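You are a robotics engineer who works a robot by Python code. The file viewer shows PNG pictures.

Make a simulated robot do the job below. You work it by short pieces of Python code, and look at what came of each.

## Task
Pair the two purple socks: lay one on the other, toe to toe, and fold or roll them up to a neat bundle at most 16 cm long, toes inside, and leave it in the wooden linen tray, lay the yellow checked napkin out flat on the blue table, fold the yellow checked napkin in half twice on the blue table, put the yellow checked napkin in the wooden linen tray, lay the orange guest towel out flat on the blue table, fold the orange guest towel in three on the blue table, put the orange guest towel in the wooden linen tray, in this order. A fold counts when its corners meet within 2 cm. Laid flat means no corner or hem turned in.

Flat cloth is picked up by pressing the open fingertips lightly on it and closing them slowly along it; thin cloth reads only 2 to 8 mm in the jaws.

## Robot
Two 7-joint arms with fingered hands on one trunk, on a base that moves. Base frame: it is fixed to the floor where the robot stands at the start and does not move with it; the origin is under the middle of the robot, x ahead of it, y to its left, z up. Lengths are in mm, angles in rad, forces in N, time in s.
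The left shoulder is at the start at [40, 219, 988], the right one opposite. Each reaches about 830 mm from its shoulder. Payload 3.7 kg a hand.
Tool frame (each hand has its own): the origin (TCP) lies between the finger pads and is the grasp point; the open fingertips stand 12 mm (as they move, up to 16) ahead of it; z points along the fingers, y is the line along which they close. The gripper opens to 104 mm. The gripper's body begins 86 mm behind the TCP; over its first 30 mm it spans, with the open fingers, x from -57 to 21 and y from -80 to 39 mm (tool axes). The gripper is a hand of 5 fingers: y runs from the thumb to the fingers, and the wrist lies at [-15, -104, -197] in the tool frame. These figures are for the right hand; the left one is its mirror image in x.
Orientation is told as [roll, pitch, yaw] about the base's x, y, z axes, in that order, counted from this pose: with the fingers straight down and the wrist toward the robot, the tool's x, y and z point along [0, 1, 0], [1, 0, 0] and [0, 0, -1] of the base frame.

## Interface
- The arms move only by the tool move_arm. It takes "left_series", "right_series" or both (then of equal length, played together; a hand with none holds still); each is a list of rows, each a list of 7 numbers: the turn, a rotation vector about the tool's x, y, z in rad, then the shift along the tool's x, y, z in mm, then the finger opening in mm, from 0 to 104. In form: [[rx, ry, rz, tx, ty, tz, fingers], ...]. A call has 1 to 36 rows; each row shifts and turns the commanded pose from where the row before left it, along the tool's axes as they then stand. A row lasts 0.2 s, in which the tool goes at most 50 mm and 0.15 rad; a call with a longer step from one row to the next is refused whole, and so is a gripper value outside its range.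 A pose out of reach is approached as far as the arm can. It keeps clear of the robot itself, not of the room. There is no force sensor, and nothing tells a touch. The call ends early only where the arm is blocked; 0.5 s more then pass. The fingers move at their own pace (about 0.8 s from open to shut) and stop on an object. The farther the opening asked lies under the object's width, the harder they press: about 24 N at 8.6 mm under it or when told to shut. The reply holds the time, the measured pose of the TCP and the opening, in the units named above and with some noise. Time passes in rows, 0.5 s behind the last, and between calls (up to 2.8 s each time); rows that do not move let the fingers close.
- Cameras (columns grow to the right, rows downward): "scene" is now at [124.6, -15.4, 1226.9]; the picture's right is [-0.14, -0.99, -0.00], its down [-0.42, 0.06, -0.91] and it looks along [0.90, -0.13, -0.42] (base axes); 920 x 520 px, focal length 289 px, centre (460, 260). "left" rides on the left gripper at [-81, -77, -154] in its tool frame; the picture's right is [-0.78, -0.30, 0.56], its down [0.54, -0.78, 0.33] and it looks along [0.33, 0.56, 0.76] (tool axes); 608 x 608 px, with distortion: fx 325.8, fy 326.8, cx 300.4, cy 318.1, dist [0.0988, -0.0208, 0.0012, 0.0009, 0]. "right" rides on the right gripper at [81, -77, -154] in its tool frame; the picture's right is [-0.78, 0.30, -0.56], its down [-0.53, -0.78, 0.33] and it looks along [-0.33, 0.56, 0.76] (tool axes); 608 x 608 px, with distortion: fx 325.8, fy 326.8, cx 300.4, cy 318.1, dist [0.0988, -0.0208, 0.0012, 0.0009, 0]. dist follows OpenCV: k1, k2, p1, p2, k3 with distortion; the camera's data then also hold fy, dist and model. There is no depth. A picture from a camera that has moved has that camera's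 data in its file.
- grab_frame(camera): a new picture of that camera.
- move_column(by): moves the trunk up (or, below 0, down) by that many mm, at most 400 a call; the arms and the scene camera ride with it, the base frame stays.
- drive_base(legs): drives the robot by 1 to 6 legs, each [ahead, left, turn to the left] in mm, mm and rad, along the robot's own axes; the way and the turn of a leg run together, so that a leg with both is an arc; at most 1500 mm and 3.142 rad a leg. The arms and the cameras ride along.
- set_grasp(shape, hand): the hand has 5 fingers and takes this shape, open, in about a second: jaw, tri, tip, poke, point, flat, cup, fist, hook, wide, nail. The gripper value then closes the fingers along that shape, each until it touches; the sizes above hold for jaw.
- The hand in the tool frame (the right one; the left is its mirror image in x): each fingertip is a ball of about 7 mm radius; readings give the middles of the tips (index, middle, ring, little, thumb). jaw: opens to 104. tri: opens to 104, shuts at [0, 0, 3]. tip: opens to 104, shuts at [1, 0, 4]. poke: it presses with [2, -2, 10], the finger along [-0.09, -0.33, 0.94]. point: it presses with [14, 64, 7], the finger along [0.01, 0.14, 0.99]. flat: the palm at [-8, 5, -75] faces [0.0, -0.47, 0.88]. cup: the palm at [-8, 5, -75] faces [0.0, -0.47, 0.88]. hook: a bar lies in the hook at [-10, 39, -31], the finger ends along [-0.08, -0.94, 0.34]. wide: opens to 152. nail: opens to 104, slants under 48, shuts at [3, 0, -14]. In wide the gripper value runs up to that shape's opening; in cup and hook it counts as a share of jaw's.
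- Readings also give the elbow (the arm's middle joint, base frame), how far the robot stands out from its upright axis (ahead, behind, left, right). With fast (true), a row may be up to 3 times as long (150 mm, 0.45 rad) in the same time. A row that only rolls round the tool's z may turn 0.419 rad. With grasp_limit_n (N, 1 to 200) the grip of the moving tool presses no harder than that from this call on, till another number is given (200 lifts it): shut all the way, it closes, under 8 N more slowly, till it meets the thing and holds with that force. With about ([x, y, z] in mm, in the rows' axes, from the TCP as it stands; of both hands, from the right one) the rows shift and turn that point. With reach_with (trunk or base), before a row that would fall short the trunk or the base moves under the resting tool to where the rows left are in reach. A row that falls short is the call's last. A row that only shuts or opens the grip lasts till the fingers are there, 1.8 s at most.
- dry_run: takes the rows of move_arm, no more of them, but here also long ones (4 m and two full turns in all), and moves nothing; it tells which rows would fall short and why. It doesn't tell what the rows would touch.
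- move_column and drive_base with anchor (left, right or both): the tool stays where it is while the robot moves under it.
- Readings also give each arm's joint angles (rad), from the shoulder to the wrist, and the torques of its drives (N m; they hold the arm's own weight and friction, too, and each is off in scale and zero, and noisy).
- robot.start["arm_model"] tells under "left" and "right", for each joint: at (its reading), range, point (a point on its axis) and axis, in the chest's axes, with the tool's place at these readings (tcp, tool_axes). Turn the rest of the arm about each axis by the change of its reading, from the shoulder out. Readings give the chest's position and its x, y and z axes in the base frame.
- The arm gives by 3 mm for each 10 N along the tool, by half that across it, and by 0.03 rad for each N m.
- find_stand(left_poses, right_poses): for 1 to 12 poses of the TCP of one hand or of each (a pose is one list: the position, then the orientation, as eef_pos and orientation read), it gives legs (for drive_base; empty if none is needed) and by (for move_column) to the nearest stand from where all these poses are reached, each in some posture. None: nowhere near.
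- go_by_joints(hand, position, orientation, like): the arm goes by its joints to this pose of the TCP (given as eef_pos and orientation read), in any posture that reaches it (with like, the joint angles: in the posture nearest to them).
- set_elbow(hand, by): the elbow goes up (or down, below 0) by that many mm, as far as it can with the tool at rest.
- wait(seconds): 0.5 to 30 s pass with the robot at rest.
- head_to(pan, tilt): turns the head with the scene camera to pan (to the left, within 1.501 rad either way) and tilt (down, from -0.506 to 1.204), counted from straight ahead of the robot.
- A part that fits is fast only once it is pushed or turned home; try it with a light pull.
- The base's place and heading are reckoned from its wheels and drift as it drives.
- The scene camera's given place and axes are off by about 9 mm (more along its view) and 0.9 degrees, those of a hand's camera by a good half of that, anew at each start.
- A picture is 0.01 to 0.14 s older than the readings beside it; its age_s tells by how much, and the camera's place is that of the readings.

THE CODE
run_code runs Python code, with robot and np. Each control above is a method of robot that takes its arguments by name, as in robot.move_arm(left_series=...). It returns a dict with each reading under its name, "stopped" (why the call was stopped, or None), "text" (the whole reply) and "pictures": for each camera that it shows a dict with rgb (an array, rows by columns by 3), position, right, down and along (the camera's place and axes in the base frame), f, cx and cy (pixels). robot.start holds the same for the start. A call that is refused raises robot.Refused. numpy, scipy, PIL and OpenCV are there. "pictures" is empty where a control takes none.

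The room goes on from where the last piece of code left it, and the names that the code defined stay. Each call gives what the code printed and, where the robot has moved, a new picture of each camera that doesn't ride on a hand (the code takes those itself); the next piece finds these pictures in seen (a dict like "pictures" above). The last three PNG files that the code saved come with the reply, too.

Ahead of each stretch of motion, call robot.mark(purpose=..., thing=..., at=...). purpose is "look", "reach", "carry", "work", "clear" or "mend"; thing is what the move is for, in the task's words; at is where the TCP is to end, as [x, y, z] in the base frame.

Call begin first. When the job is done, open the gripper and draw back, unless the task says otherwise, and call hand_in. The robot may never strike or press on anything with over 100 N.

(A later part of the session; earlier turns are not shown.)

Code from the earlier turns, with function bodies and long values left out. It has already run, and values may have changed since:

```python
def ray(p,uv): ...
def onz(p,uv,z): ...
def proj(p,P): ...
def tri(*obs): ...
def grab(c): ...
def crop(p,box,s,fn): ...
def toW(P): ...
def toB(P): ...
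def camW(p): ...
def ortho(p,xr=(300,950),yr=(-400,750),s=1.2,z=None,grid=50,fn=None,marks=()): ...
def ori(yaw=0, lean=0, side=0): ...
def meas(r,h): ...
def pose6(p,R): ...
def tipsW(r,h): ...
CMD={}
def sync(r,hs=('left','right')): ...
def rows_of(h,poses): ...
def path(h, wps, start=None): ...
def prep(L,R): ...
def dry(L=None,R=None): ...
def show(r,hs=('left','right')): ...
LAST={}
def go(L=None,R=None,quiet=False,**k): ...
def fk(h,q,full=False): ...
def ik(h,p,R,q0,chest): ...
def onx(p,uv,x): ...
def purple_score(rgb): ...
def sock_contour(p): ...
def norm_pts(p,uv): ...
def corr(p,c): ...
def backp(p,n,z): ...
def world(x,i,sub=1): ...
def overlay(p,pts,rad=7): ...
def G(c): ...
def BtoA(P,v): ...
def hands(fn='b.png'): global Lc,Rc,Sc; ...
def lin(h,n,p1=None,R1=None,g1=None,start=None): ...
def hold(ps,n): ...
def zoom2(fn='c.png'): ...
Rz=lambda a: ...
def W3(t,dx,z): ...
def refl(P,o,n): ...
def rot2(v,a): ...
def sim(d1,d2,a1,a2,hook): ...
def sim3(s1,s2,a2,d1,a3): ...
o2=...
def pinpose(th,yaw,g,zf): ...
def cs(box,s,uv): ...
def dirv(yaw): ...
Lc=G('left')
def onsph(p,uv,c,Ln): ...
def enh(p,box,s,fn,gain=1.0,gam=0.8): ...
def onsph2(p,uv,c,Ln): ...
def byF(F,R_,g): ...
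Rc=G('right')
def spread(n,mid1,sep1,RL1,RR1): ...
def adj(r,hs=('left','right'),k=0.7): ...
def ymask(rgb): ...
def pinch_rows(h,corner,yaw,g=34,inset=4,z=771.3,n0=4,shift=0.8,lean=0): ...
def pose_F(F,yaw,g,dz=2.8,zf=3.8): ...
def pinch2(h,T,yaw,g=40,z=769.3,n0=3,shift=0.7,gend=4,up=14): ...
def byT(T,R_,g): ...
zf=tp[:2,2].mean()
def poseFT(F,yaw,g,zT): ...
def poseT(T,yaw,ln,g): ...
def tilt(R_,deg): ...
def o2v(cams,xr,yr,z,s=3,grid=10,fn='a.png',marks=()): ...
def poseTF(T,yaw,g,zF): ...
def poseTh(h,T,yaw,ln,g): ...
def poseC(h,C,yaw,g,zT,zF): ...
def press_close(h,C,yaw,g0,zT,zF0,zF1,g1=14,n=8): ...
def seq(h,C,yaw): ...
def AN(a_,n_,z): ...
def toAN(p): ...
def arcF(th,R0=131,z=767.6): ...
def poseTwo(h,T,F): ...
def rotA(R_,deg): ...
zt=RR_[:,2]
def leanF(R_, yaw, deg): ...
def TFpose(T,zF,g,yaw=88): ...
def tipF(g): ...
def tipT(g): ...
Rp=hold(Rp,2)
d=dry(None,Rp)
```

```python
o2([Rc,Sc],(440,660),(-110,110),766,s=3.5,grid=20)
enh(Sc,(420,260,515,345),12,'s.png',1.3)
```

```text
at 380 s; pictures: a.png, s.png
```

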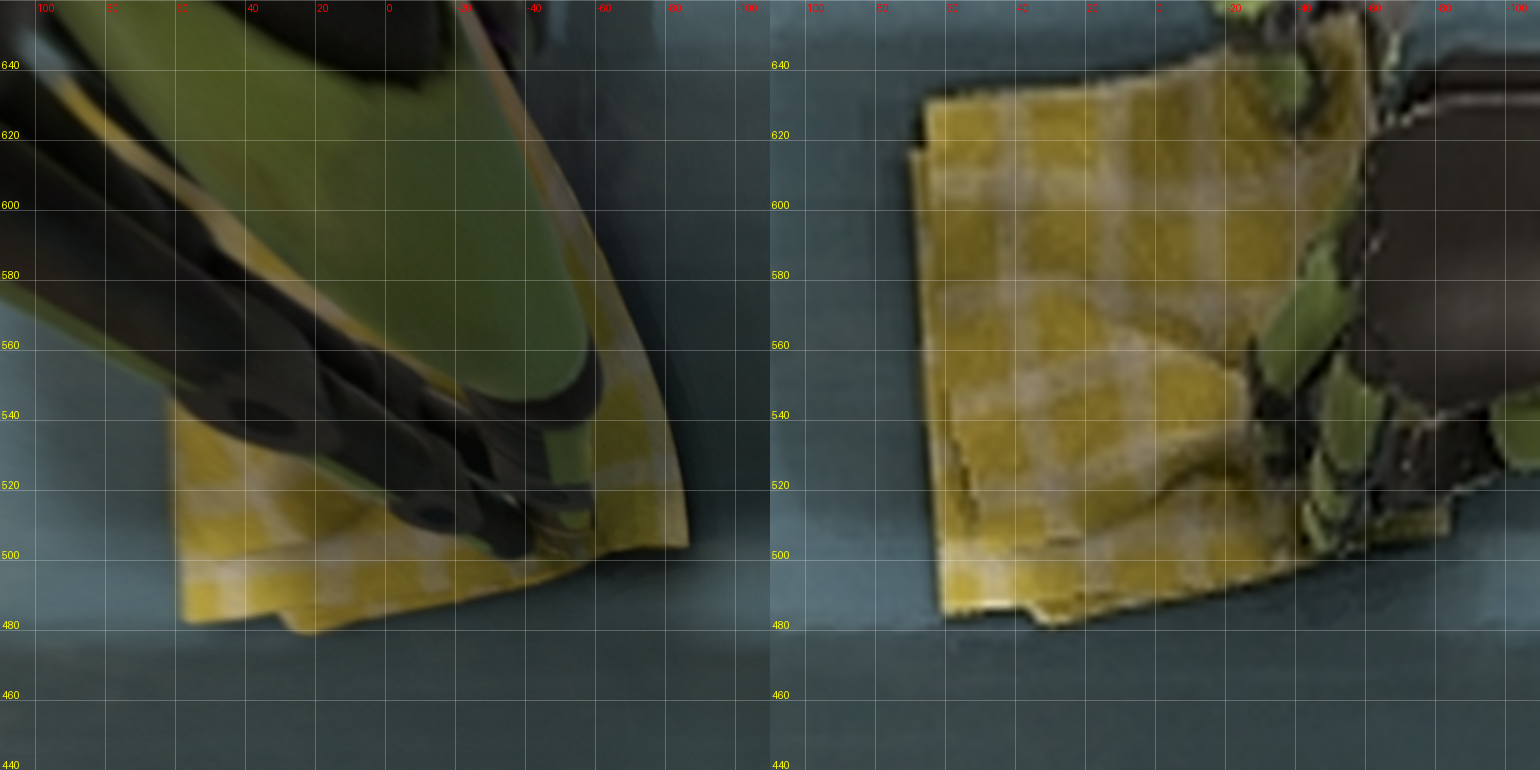

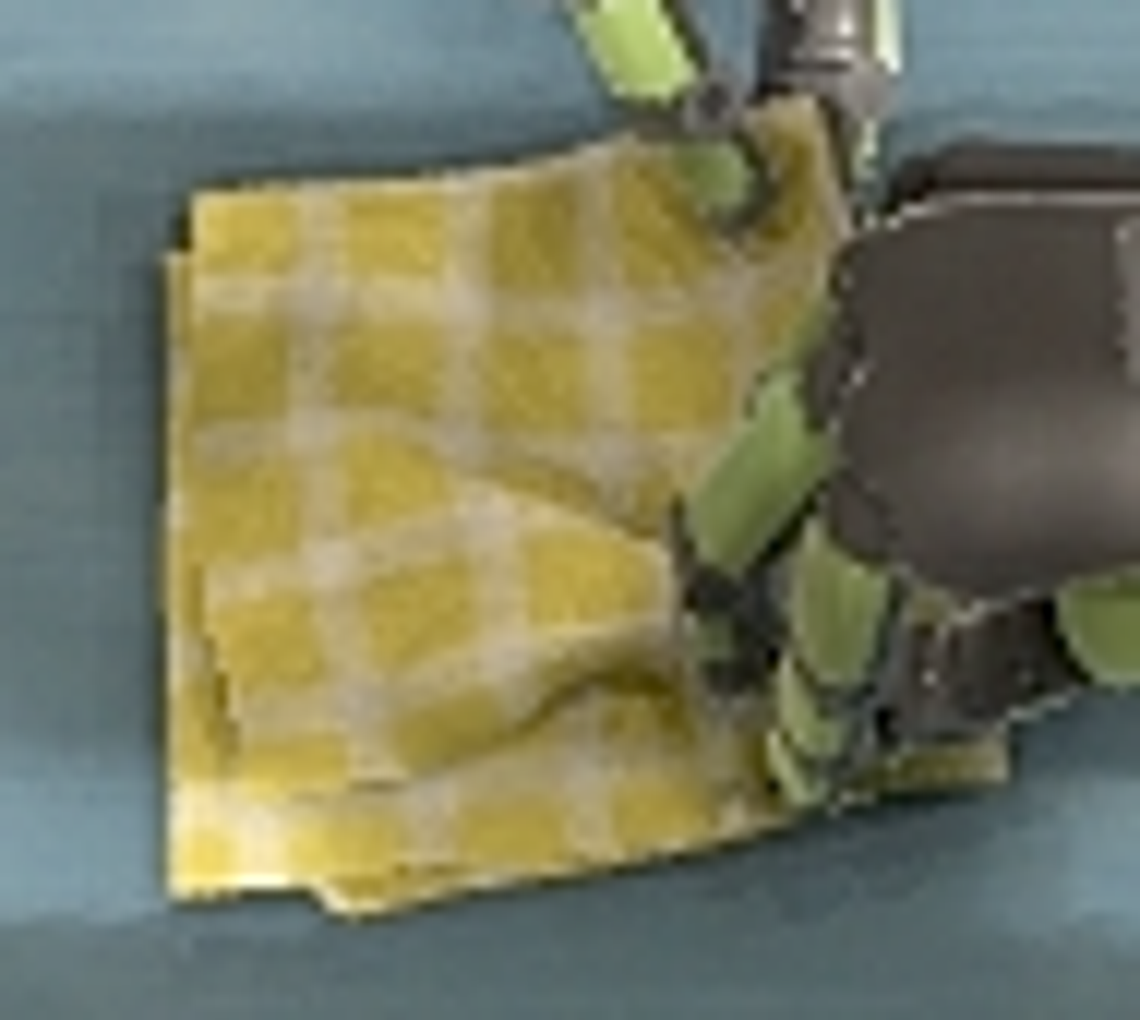

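```python
Rp=path('right',[(2,(510,-54,792),ori(88,15),10),(3,(505,-52,822),ori(88,8),30)])
robot.mark(purpose='mend',thing='yellow checked napkin',at=list(toB(Rp[-1][0])))
r=go(None,Rp);hands()
o2([Rc,Lc],(440,660),(-110,110),766,s=3.5,grid=20)
enh(Sc,(420,260,515,345),12,'s.png',1.3)
enh(Rc,(200,255,345,470),6,'c.png',1.9)
```

```text
t 381.6
right at [506.  -51.4 822.3] err [1.  0.6 0.3] rot err(mrad) [-3.5  3.1 -1.5] w 28.7 cmd 30.0 tipz [821.8 820.6 876.4 882.1 816.4]
    q [0.812, 0.768, -1.047, 2.005, 1.457, -1.044, -0.553] tau [10.16, 2.68, 6.22, 3.0, 0.31, 0.58, 0.11]
at 382 s; pictures: scene, a.png, s.png, c.png
```

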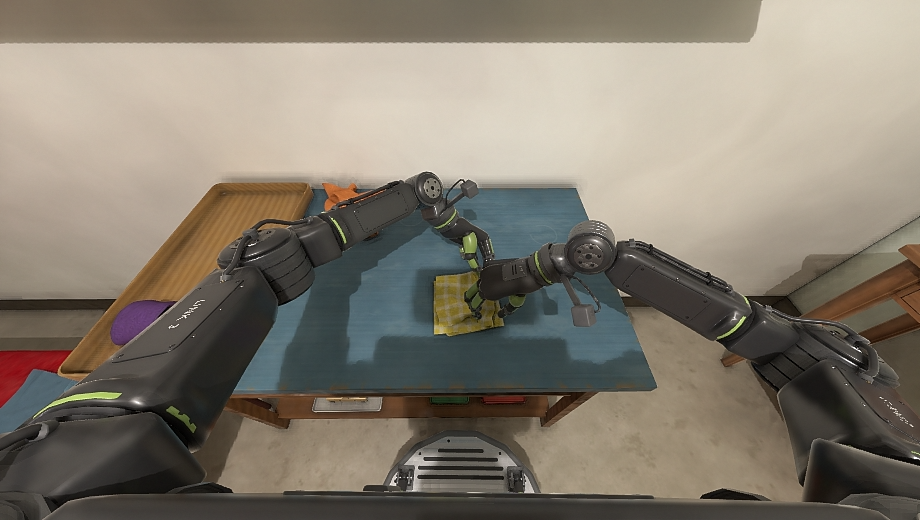

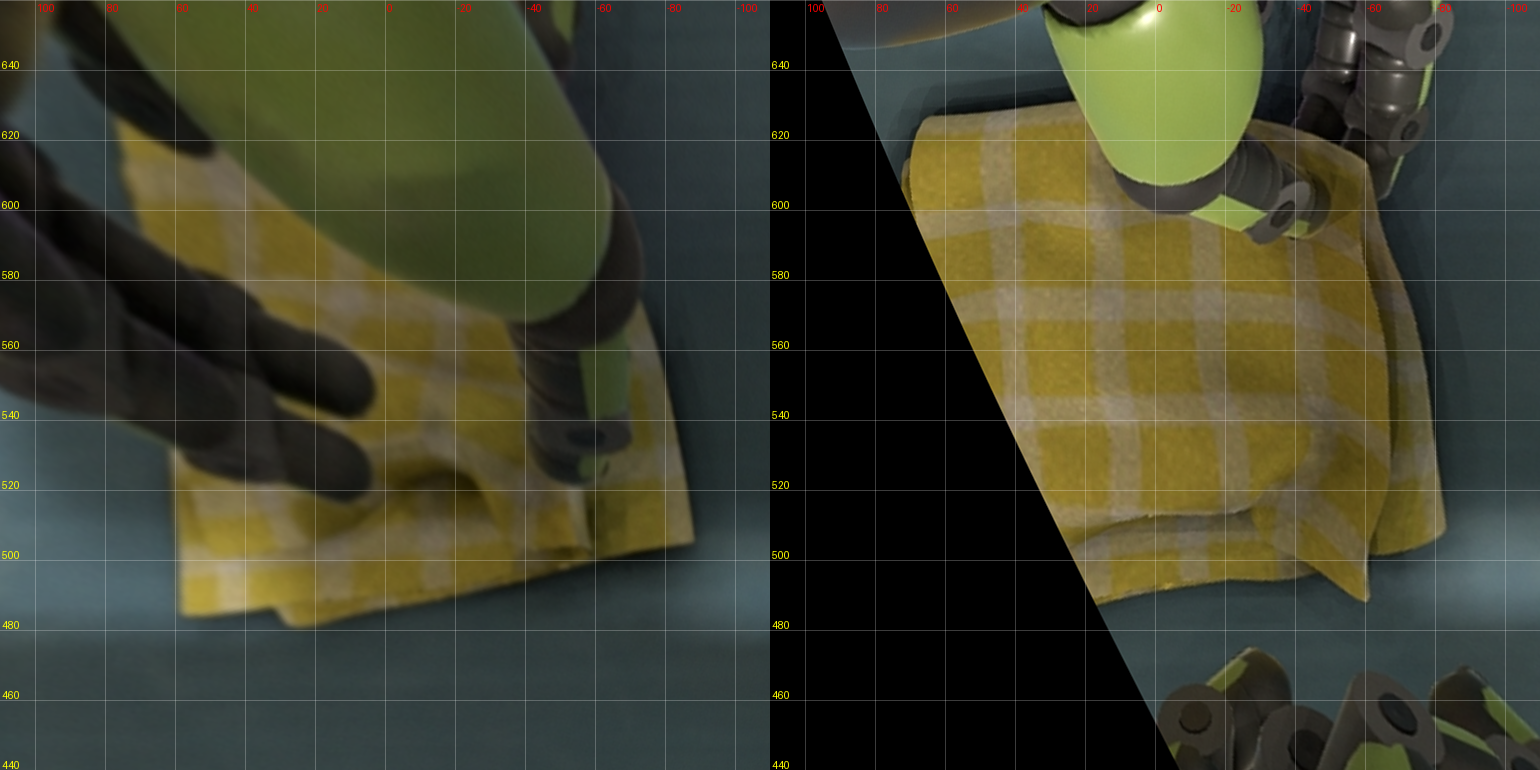

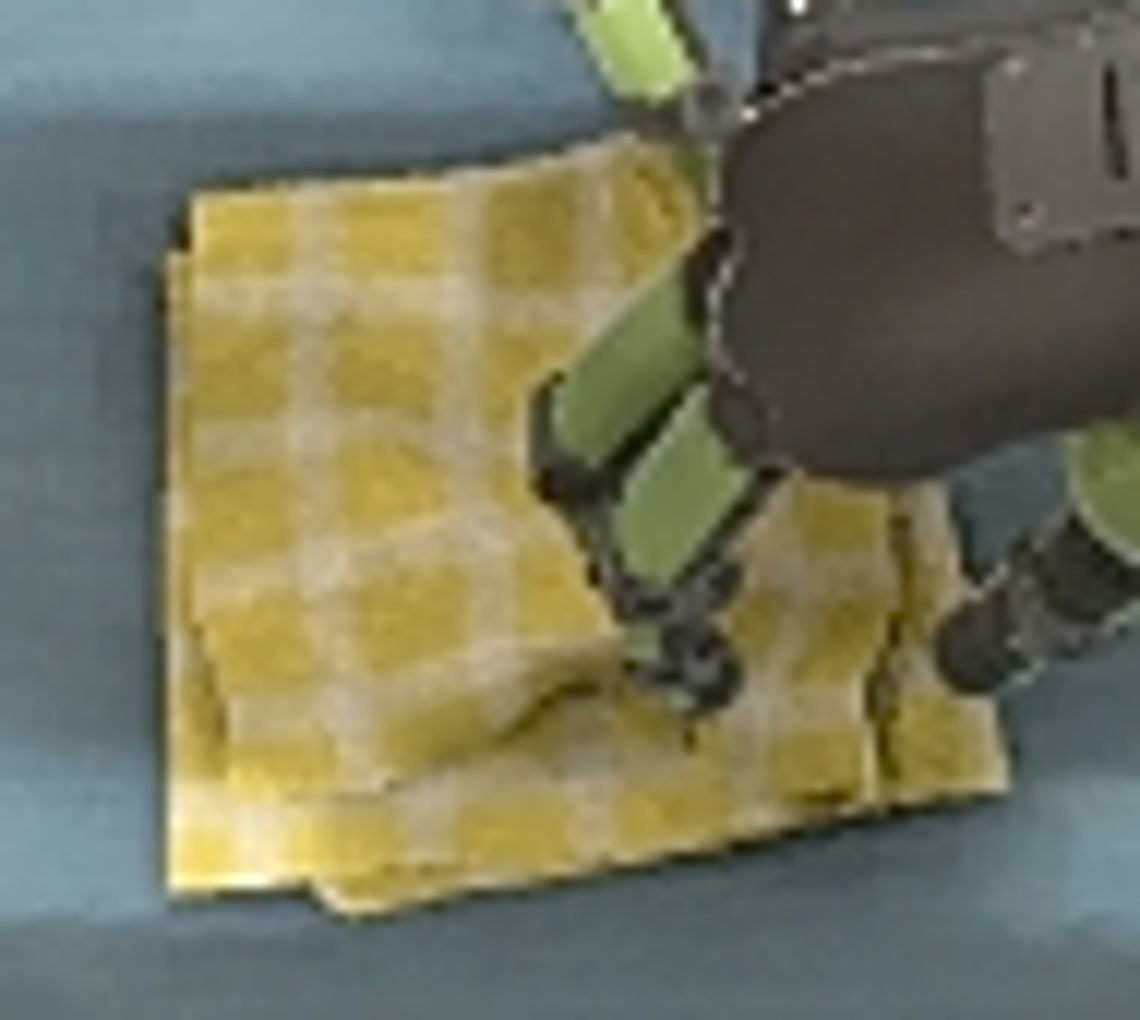

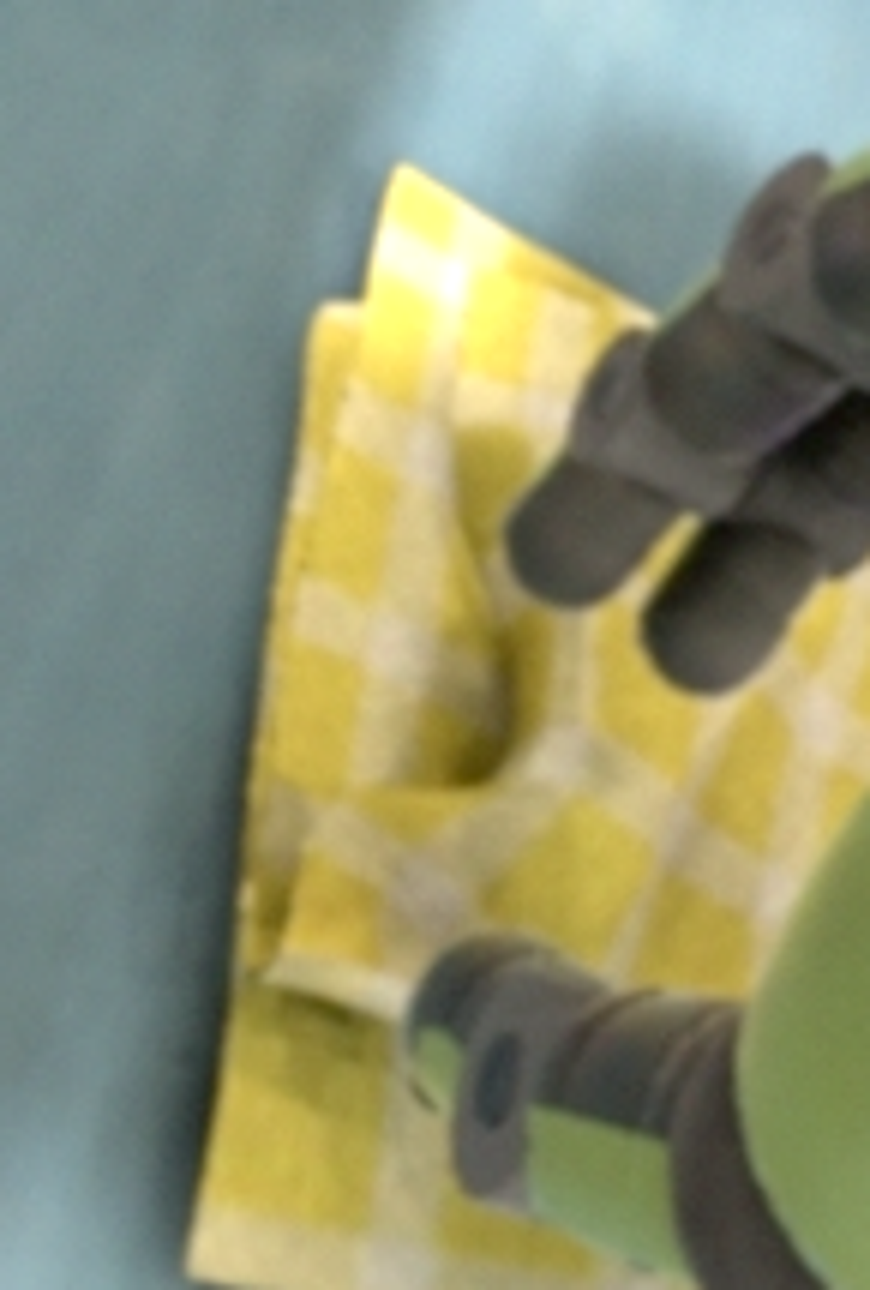

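```python
enh(Lc,(280,350,520,608),5,'a.png',1.3)
enh(Sc,(465,285,515,340),18,'s.png',1.4)
```

```text
at 382 s; pictures: a.png, s.png
```

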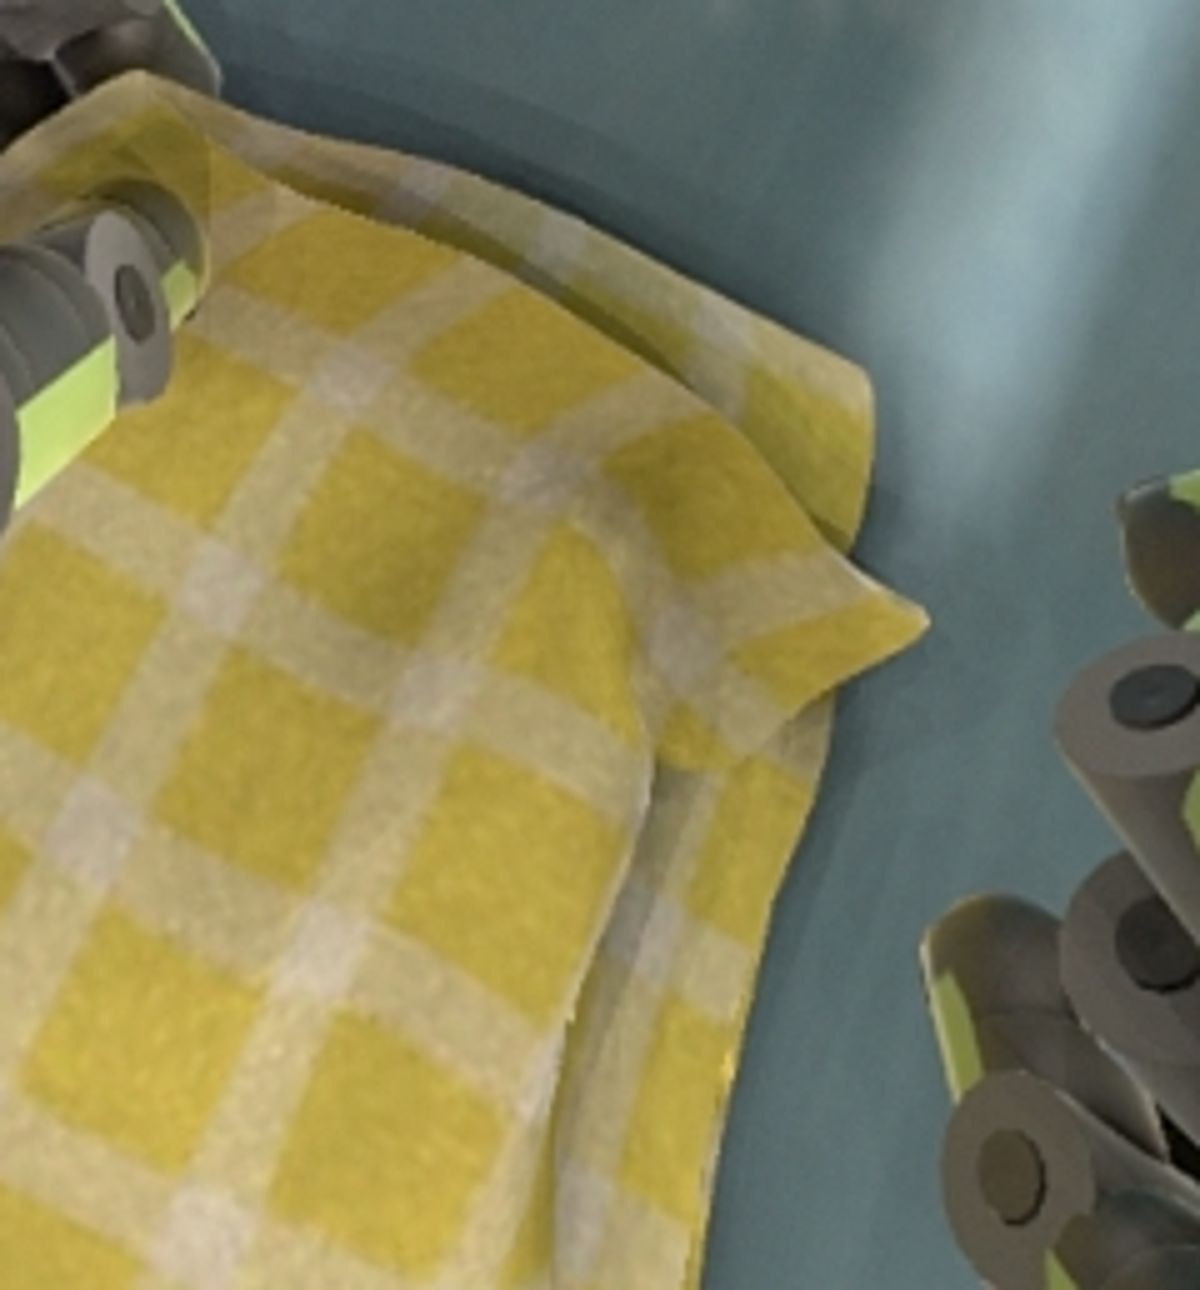

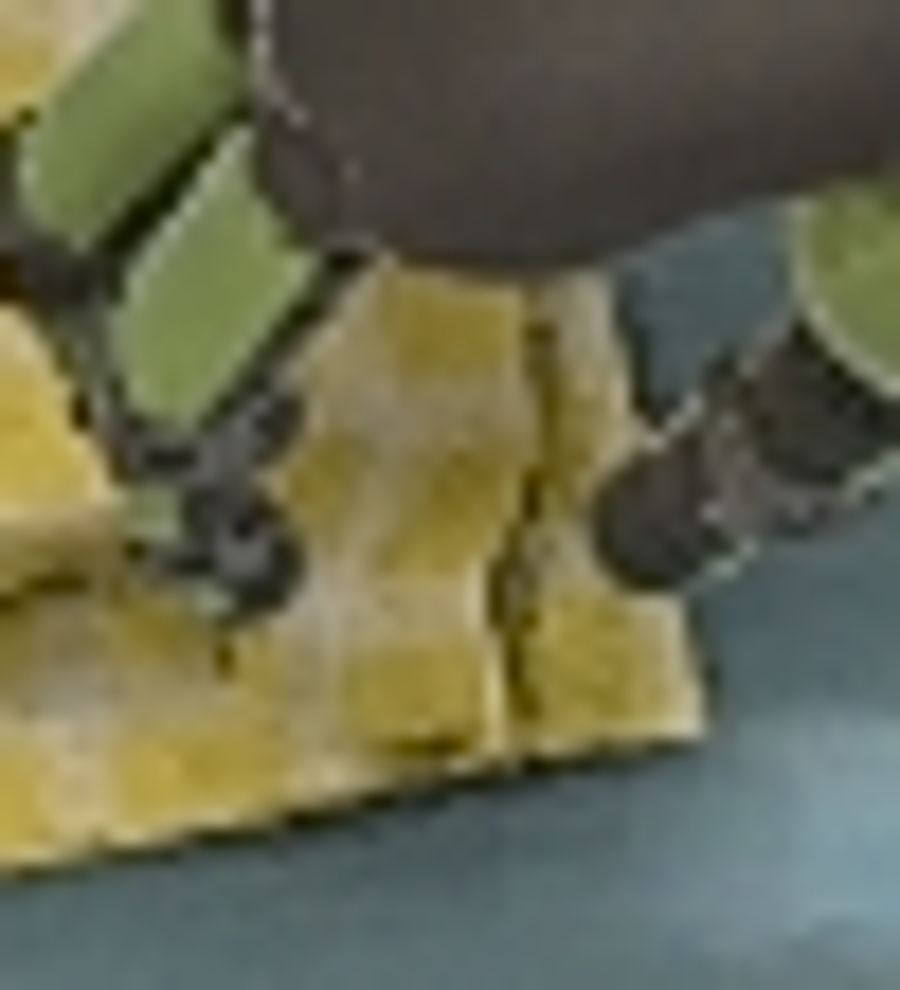

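```python
bl=(280,350,520,608);bs=(465,285,515,340);br=(200,255,345,470)
for nm,a,b in [('upper end',(928,620),(500,750)),('lower end',(868,380),(700,733)),('edge c1',(840,565),(483,610)),('edge c2',(680,388),(528,415)),('s4c1',(680,645),(320,650)),('s4c2',(540,480),(365,410))]:
    X,e=tri((Lc,cs(bl,5,a)),(Sc,cs(bs,18,b)));print(nm,X.round(1),e)
for nm,a,b in [('upper end',(928,620),(268,975)),('s4c1',(680,645),(430,895)),('s3c1',(625,790),(560,760)),('s4hem',(765,735),(335,820))]:
    X,e=tri((Lc,cs(bl,5,a)),(Rc,cs(br,6,b)));print(nm,X.round(1),e)
```

```text
upper end [497.  -59.1 777. ] [0.8, 0.8]
lower end [505.7 -84.  763.5] [1.0, 1.0]
edge c1 [512.6 -57.7 780.6] [0.9, 0.9]
edge c2 [538.6 -64.6 779.3] [1.0, 1.0]
s4c1 [515.7 -40.6 764.1] [0.5, 0.5]
s4c2 [544.4 -46.8 770. ] [0.5, 0.5]
upper end [498.5 -60.4 776.9] [2.6, 2.6]
s4c1 [519.2 -41.  767.9] [1.4, 1.4]
s3c1 [526.  -23.2 778.7] [1.4, 1.4]
s4hem [504.8 -38.  767.7] [1.4, 1.4]
at 382 s; pictures: none, as the robot has not moved
```

```python
def FTpose(F,zT,g,yaw=88): return poseFT(np.array(F,float),yaw,g,zT)
Fp=(541,-36,776.5)
Rp=path('right',[(3,(536,-57,800),ori(88,6),32),(3,)+FTpose(Fp,773.0,30)])
for g_ in (24,18,12,6,0): Rp.append(FTpose(Fp,773.0+(30-g_)/30*1.5,g_))
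Rp=hold(Rp,2)
d=dry(None,Rp)
if 'short' not in d['text']:
    robot.mark(purpose='mend',thing='yellow checked napkin',at=list(toB(Rp[-1][0])))
    r=go(None,Rp);hands()
    print(tipsW(r,'right').round(1))
    enh(Sc,(420,260,515,345),12,'s.png',1.3);enh(Rc,(180,270,400,490),5,'c.png',1.7)
```

```text
right_series 13 max step 15.6 max turn 0.017
every row is in reach
right fingertips at the last pose, as now bent (base frame): [[701.0, -688.0, 779.0], [718.0, -695.0, 779.0], [719.0, -735.0, 834.0], [728.0, -742.0, 840.0], [693.0, -733.0, 774.0]]
t 385.0
right at [542.1 -42.9 778.4] err [ 0.9  0.6 -1. ] rot err(mrad) [-4.4 -1.8 -2.2] w 0.0 cmd 0 tipz [774.8 773.1 832.5 838.8 772.7]
    q [0.805, 0.677, -1.091, 1.792, 1.478, -0.997, -0.71] tau [10.65, 2.54, 7.18, 3.37, 0.4, 0.52, 0.04]
[[531.9 -38.4 774.8]
 [550.8 -39.  773.1]
 [566.3 -58.6 832.5]
 [577.2 -60.9 838.8]
 [542.  -53.1 772.7]]
at 385 s; pictures: scene, b.png, s.png, c.png
```

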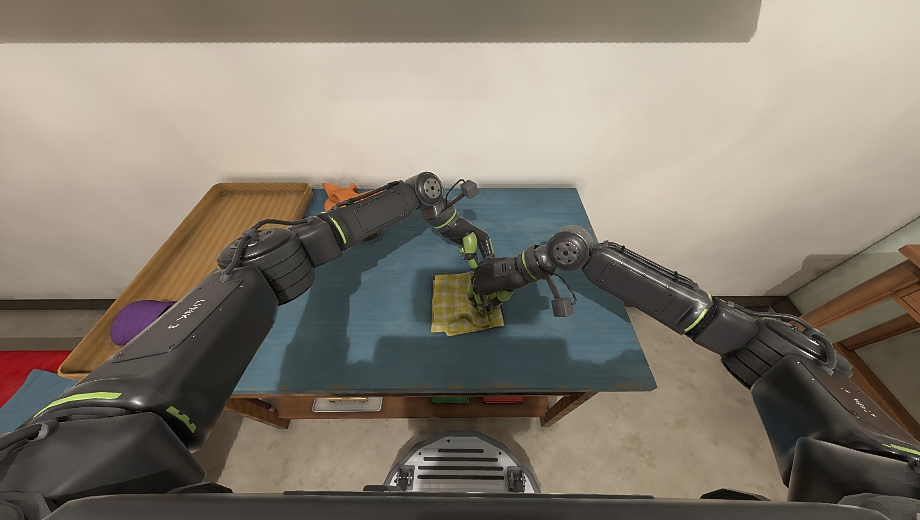

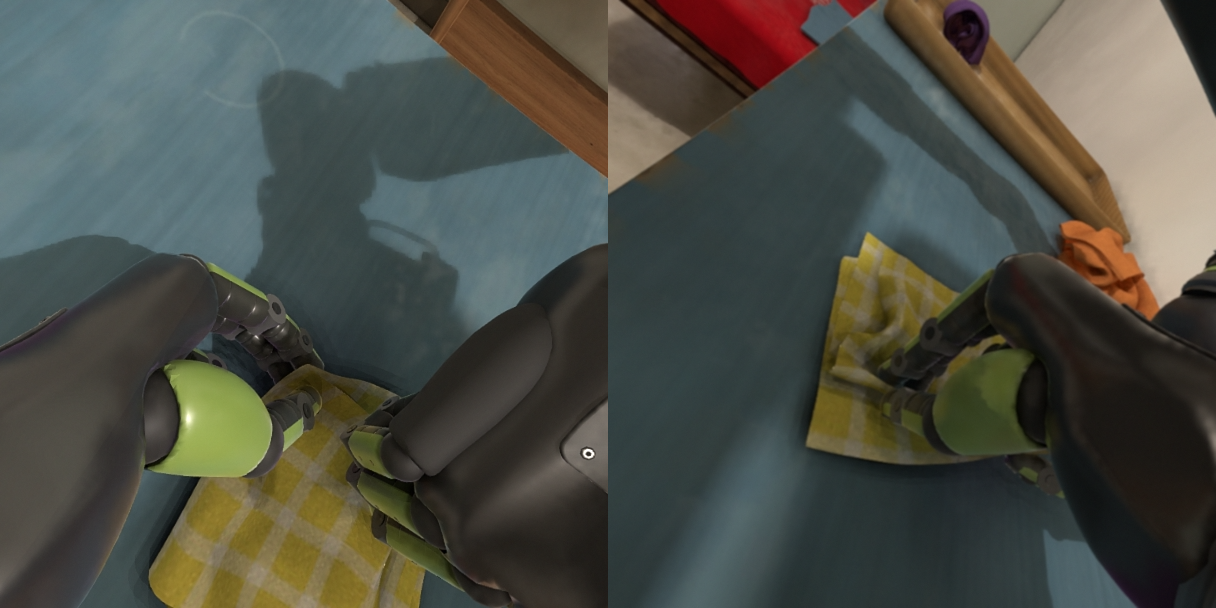

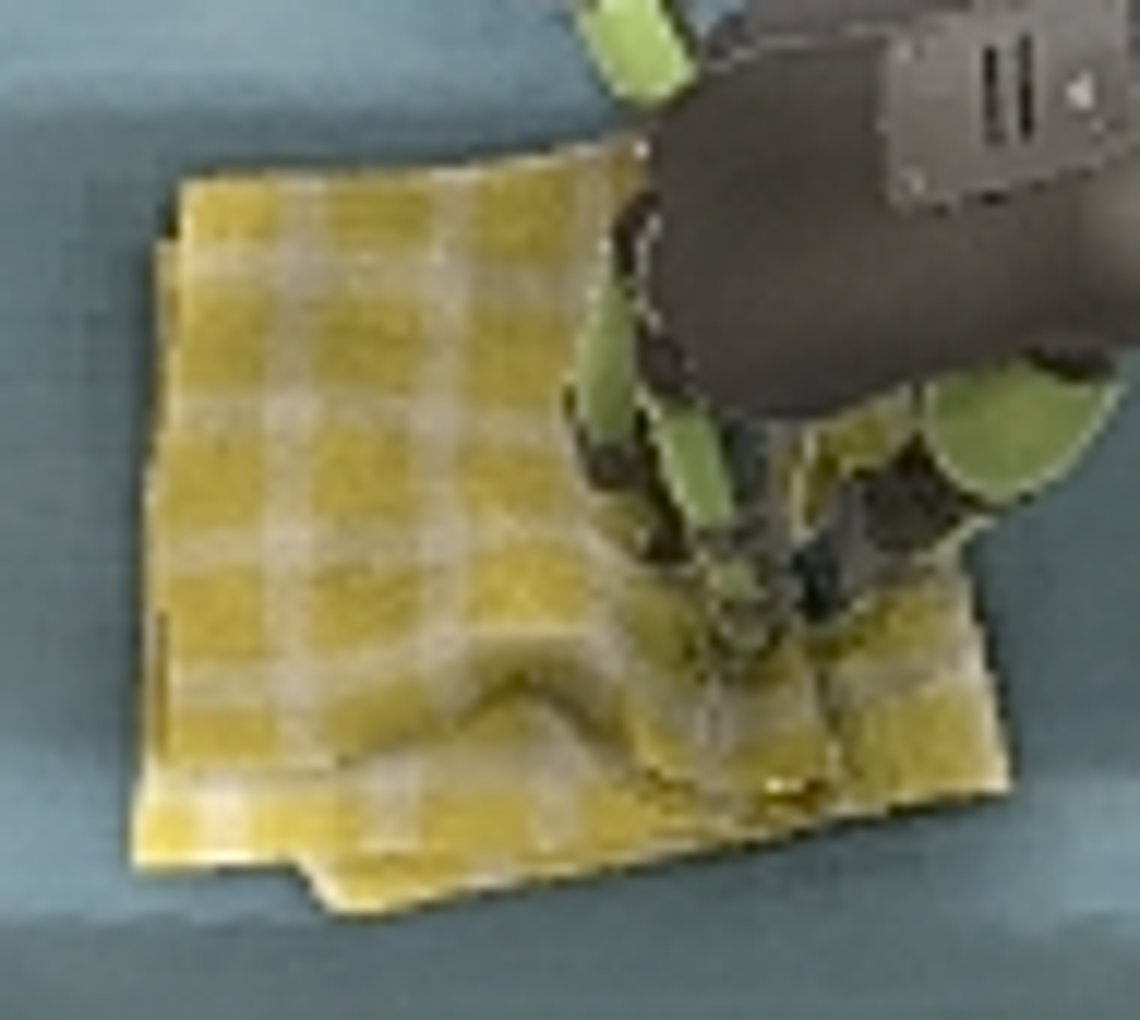

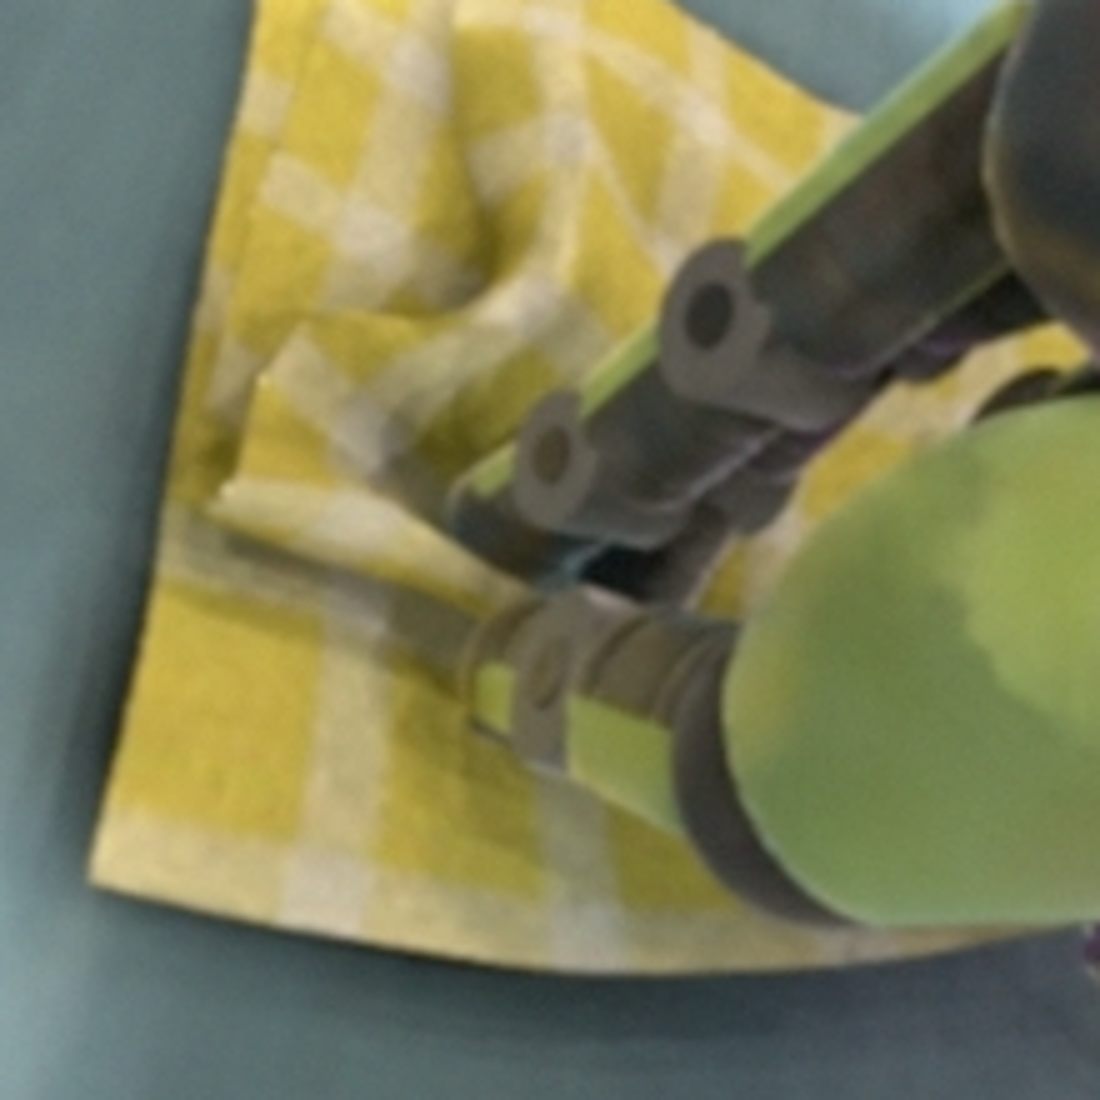

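```python
p0,R0,_=CMD['right']
Rp=path('right',[(2,p0+[0,-4,8],ori(88,12),0),(4,p0+[2,-24,12],ori(88,18),0)])
robot.mark(purpose='mend',thing='yellow checked napkin',at=list(toB(Rp[-1][0])))
r=go(None,Rp);hands()
enh(Sc,(420,260,515,345),12,'s.png',1.3);enh(Rc,(160,200,400,490),4,'c.png',1.7)
```

```text
t 387.2
right at [543.3 -67.2 790.9] err [ 0.   0.3 -0.5] rot err(mrad) [ 0.9  1.9 -1.3] w 0.0 cmd 0.0 tipz [788.4 785.9 851.7 855.8 783.7]
    q [0.696, 0.77, -0.967, 1.773, 1.721, -0.941, -0.969] tau [8.78, 3.15, 6.67, 2.97, 0.66, 0.42, 0.0]
at 388 s; pictures: scene, b.png, s.png, c.png
```

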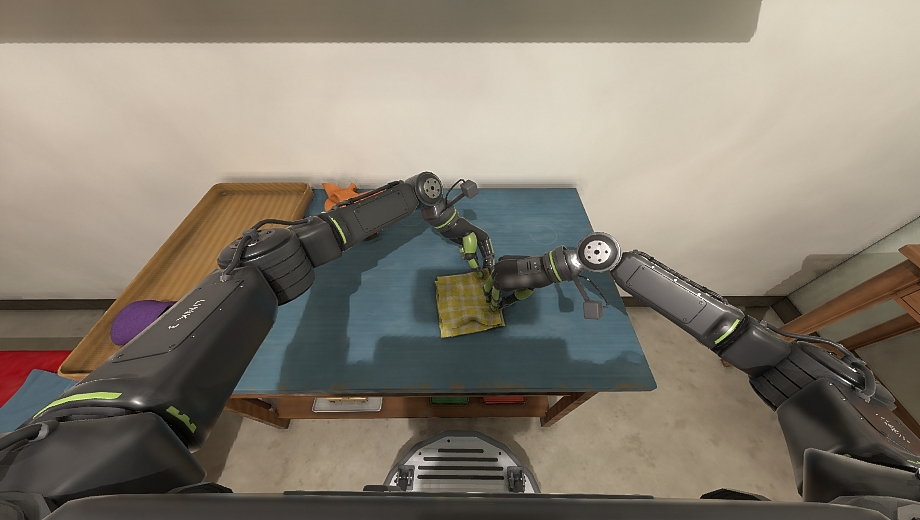

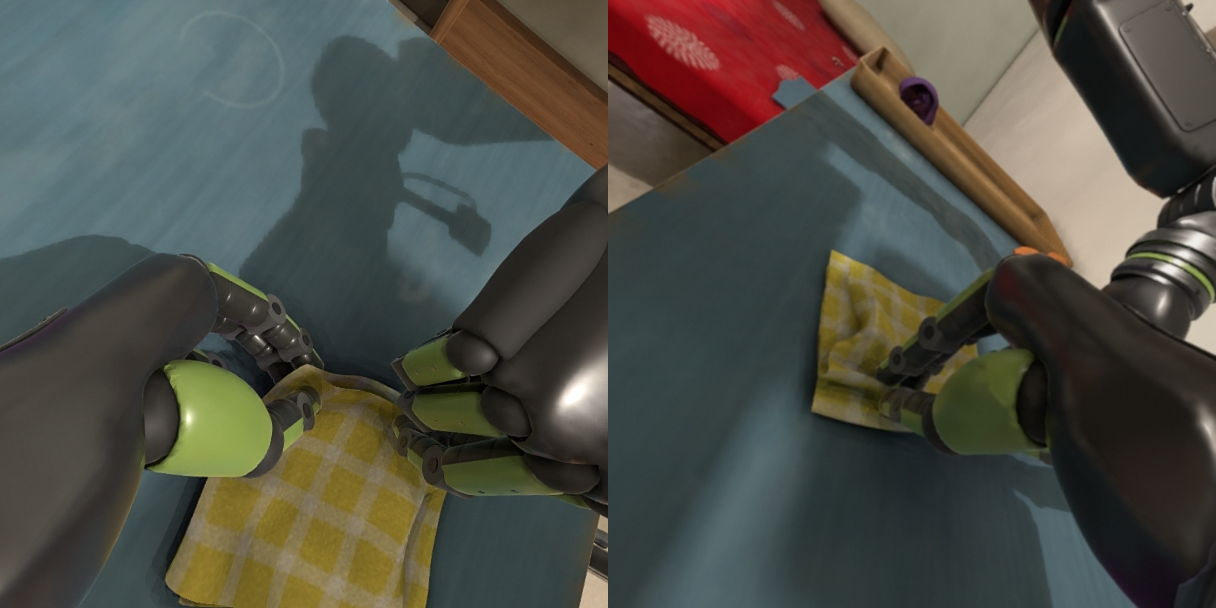

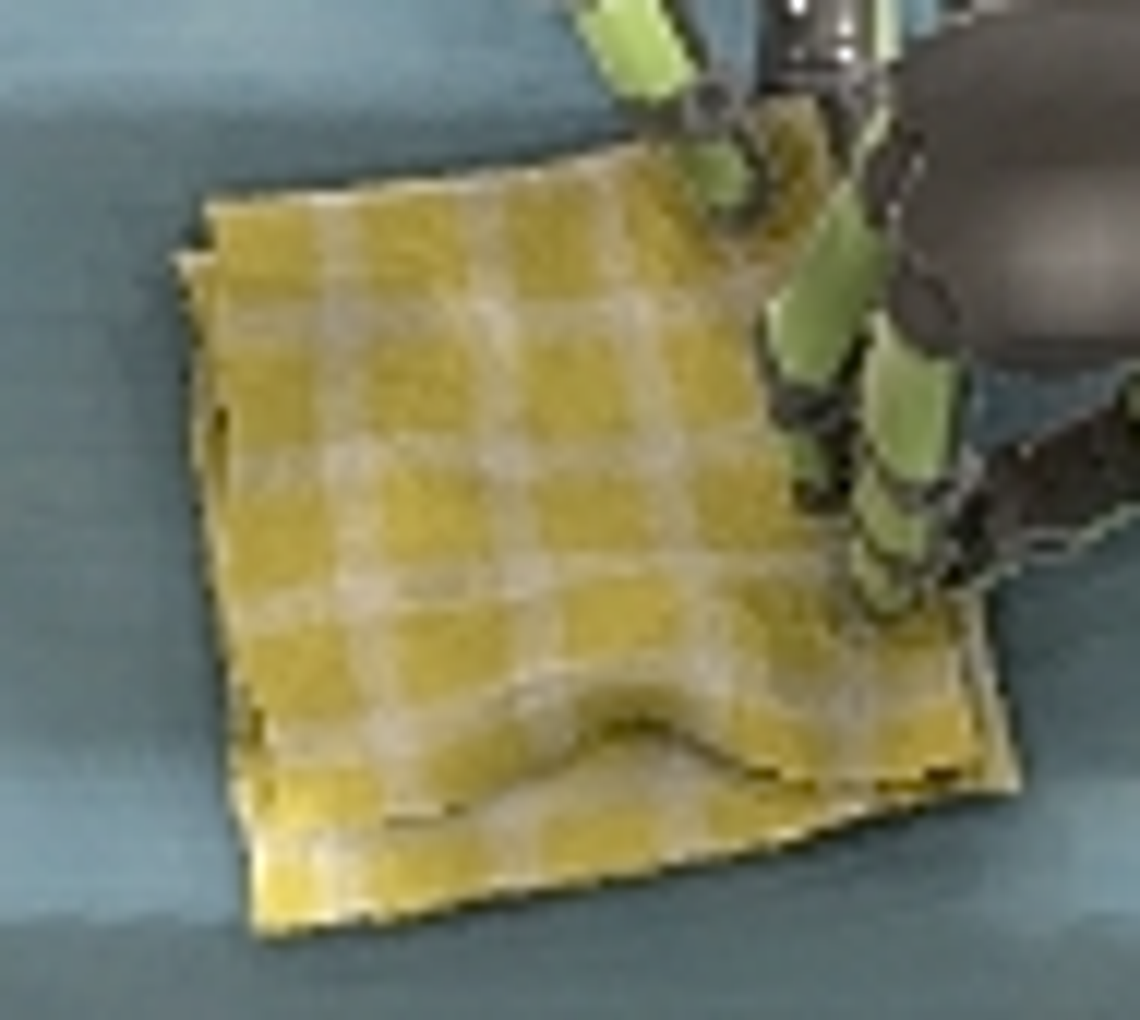

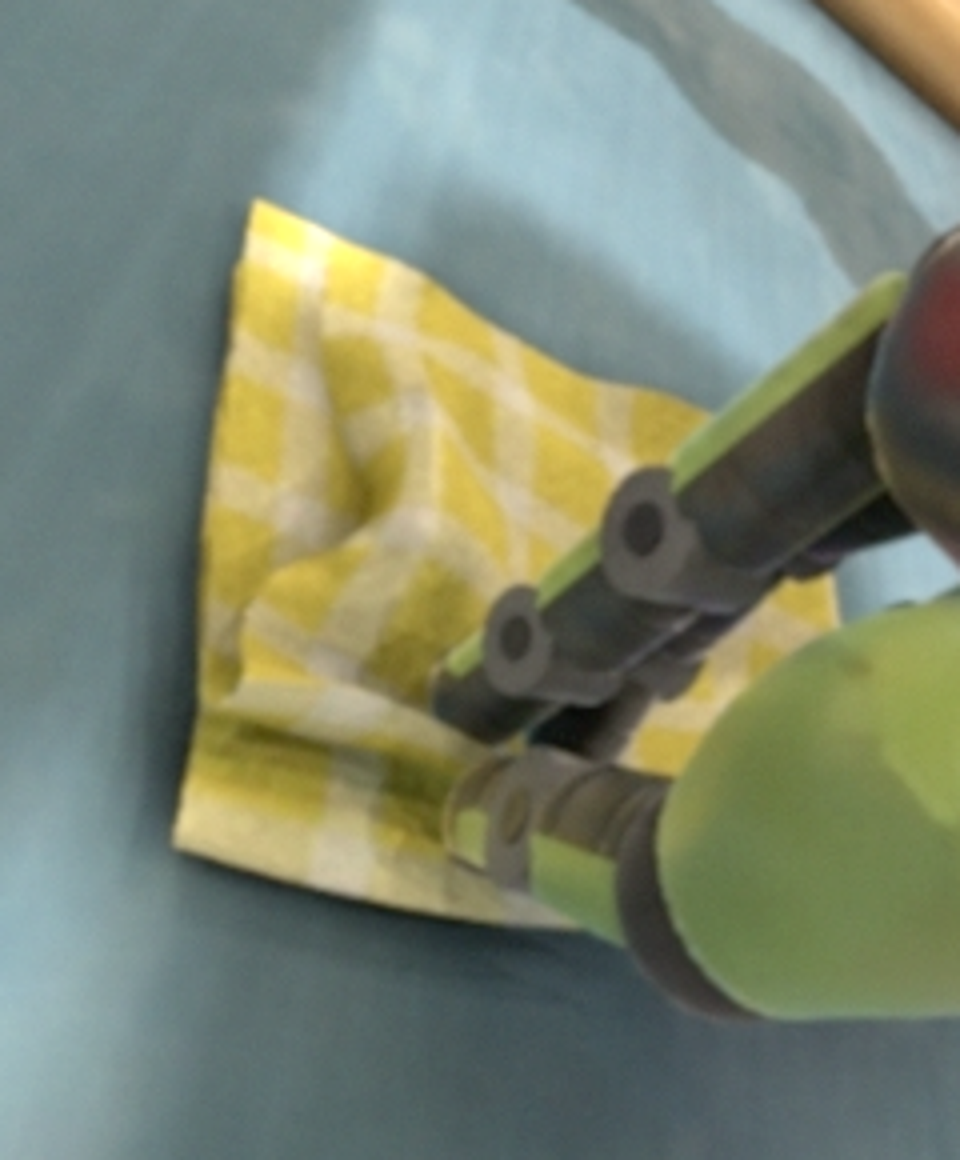

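```python
wp=[(3,)+FTpose((542,-64,779.5),777,0),
    (2,)+FTpose((542,-66,779),779,18),
    (2,)+FTpose((539,-75,775.5),781,22),
    (3,)+FTpose((516,-74,775.5),781,22),
    (2,)+FTpose((514,-55,790),796,22),
    (2,)+FTpose((514,-36,777),783,22),
    (5,)+FTpose((510,10,775.8),782,22),
    (2,)+FTpose((507,28,776),782,22),
    (4,(495,-30,830),ori(85,10),24)]
Rp=path('right',wp)
d=dry(None,Rp)
if 'short' not in d['text']:
    robot.mark(purpose='work',thing='yellow checked napkin',at=list(toB(Rp[-1][0])))
    r=go(None,Rp);hands()
    o2([Rc,Sc],(440,660),(-110,110),766,s=3.5,grid=20)
    enh(Rc,(160,220,400,520),4,'c.png',1.7)
```

```text
right_series 25 max step 21.3 max turn 0.081
every row is in reach
right fingertips at the last pose, as now bent (base frame): [[653.0, -678.0, 827.0], [669.0, -682.0, 825.0], [678.0, -709.0, 895.0], [689.0, -715.0, 898.0], [656.0, -692.0, 825.0]]
t 393.1
right at [495.7 -28.7 830.7] err [0.7 1.3 0.7] rot err(mrad) [-3.4  1.3 -3.4] w 22.6 cmd 24.0 tipz [829.6 829.6 884.9 890.3 823.5]
    q [0.794, 0.744, -1.054, 2.063, 1.365, -0.998, -0.421] tau [9.11, 1.5, 6.38, 2.41, 0.32, 0.65, 0.08]
at 393 s; pictures: scene, b.png, a.png, c.png
```

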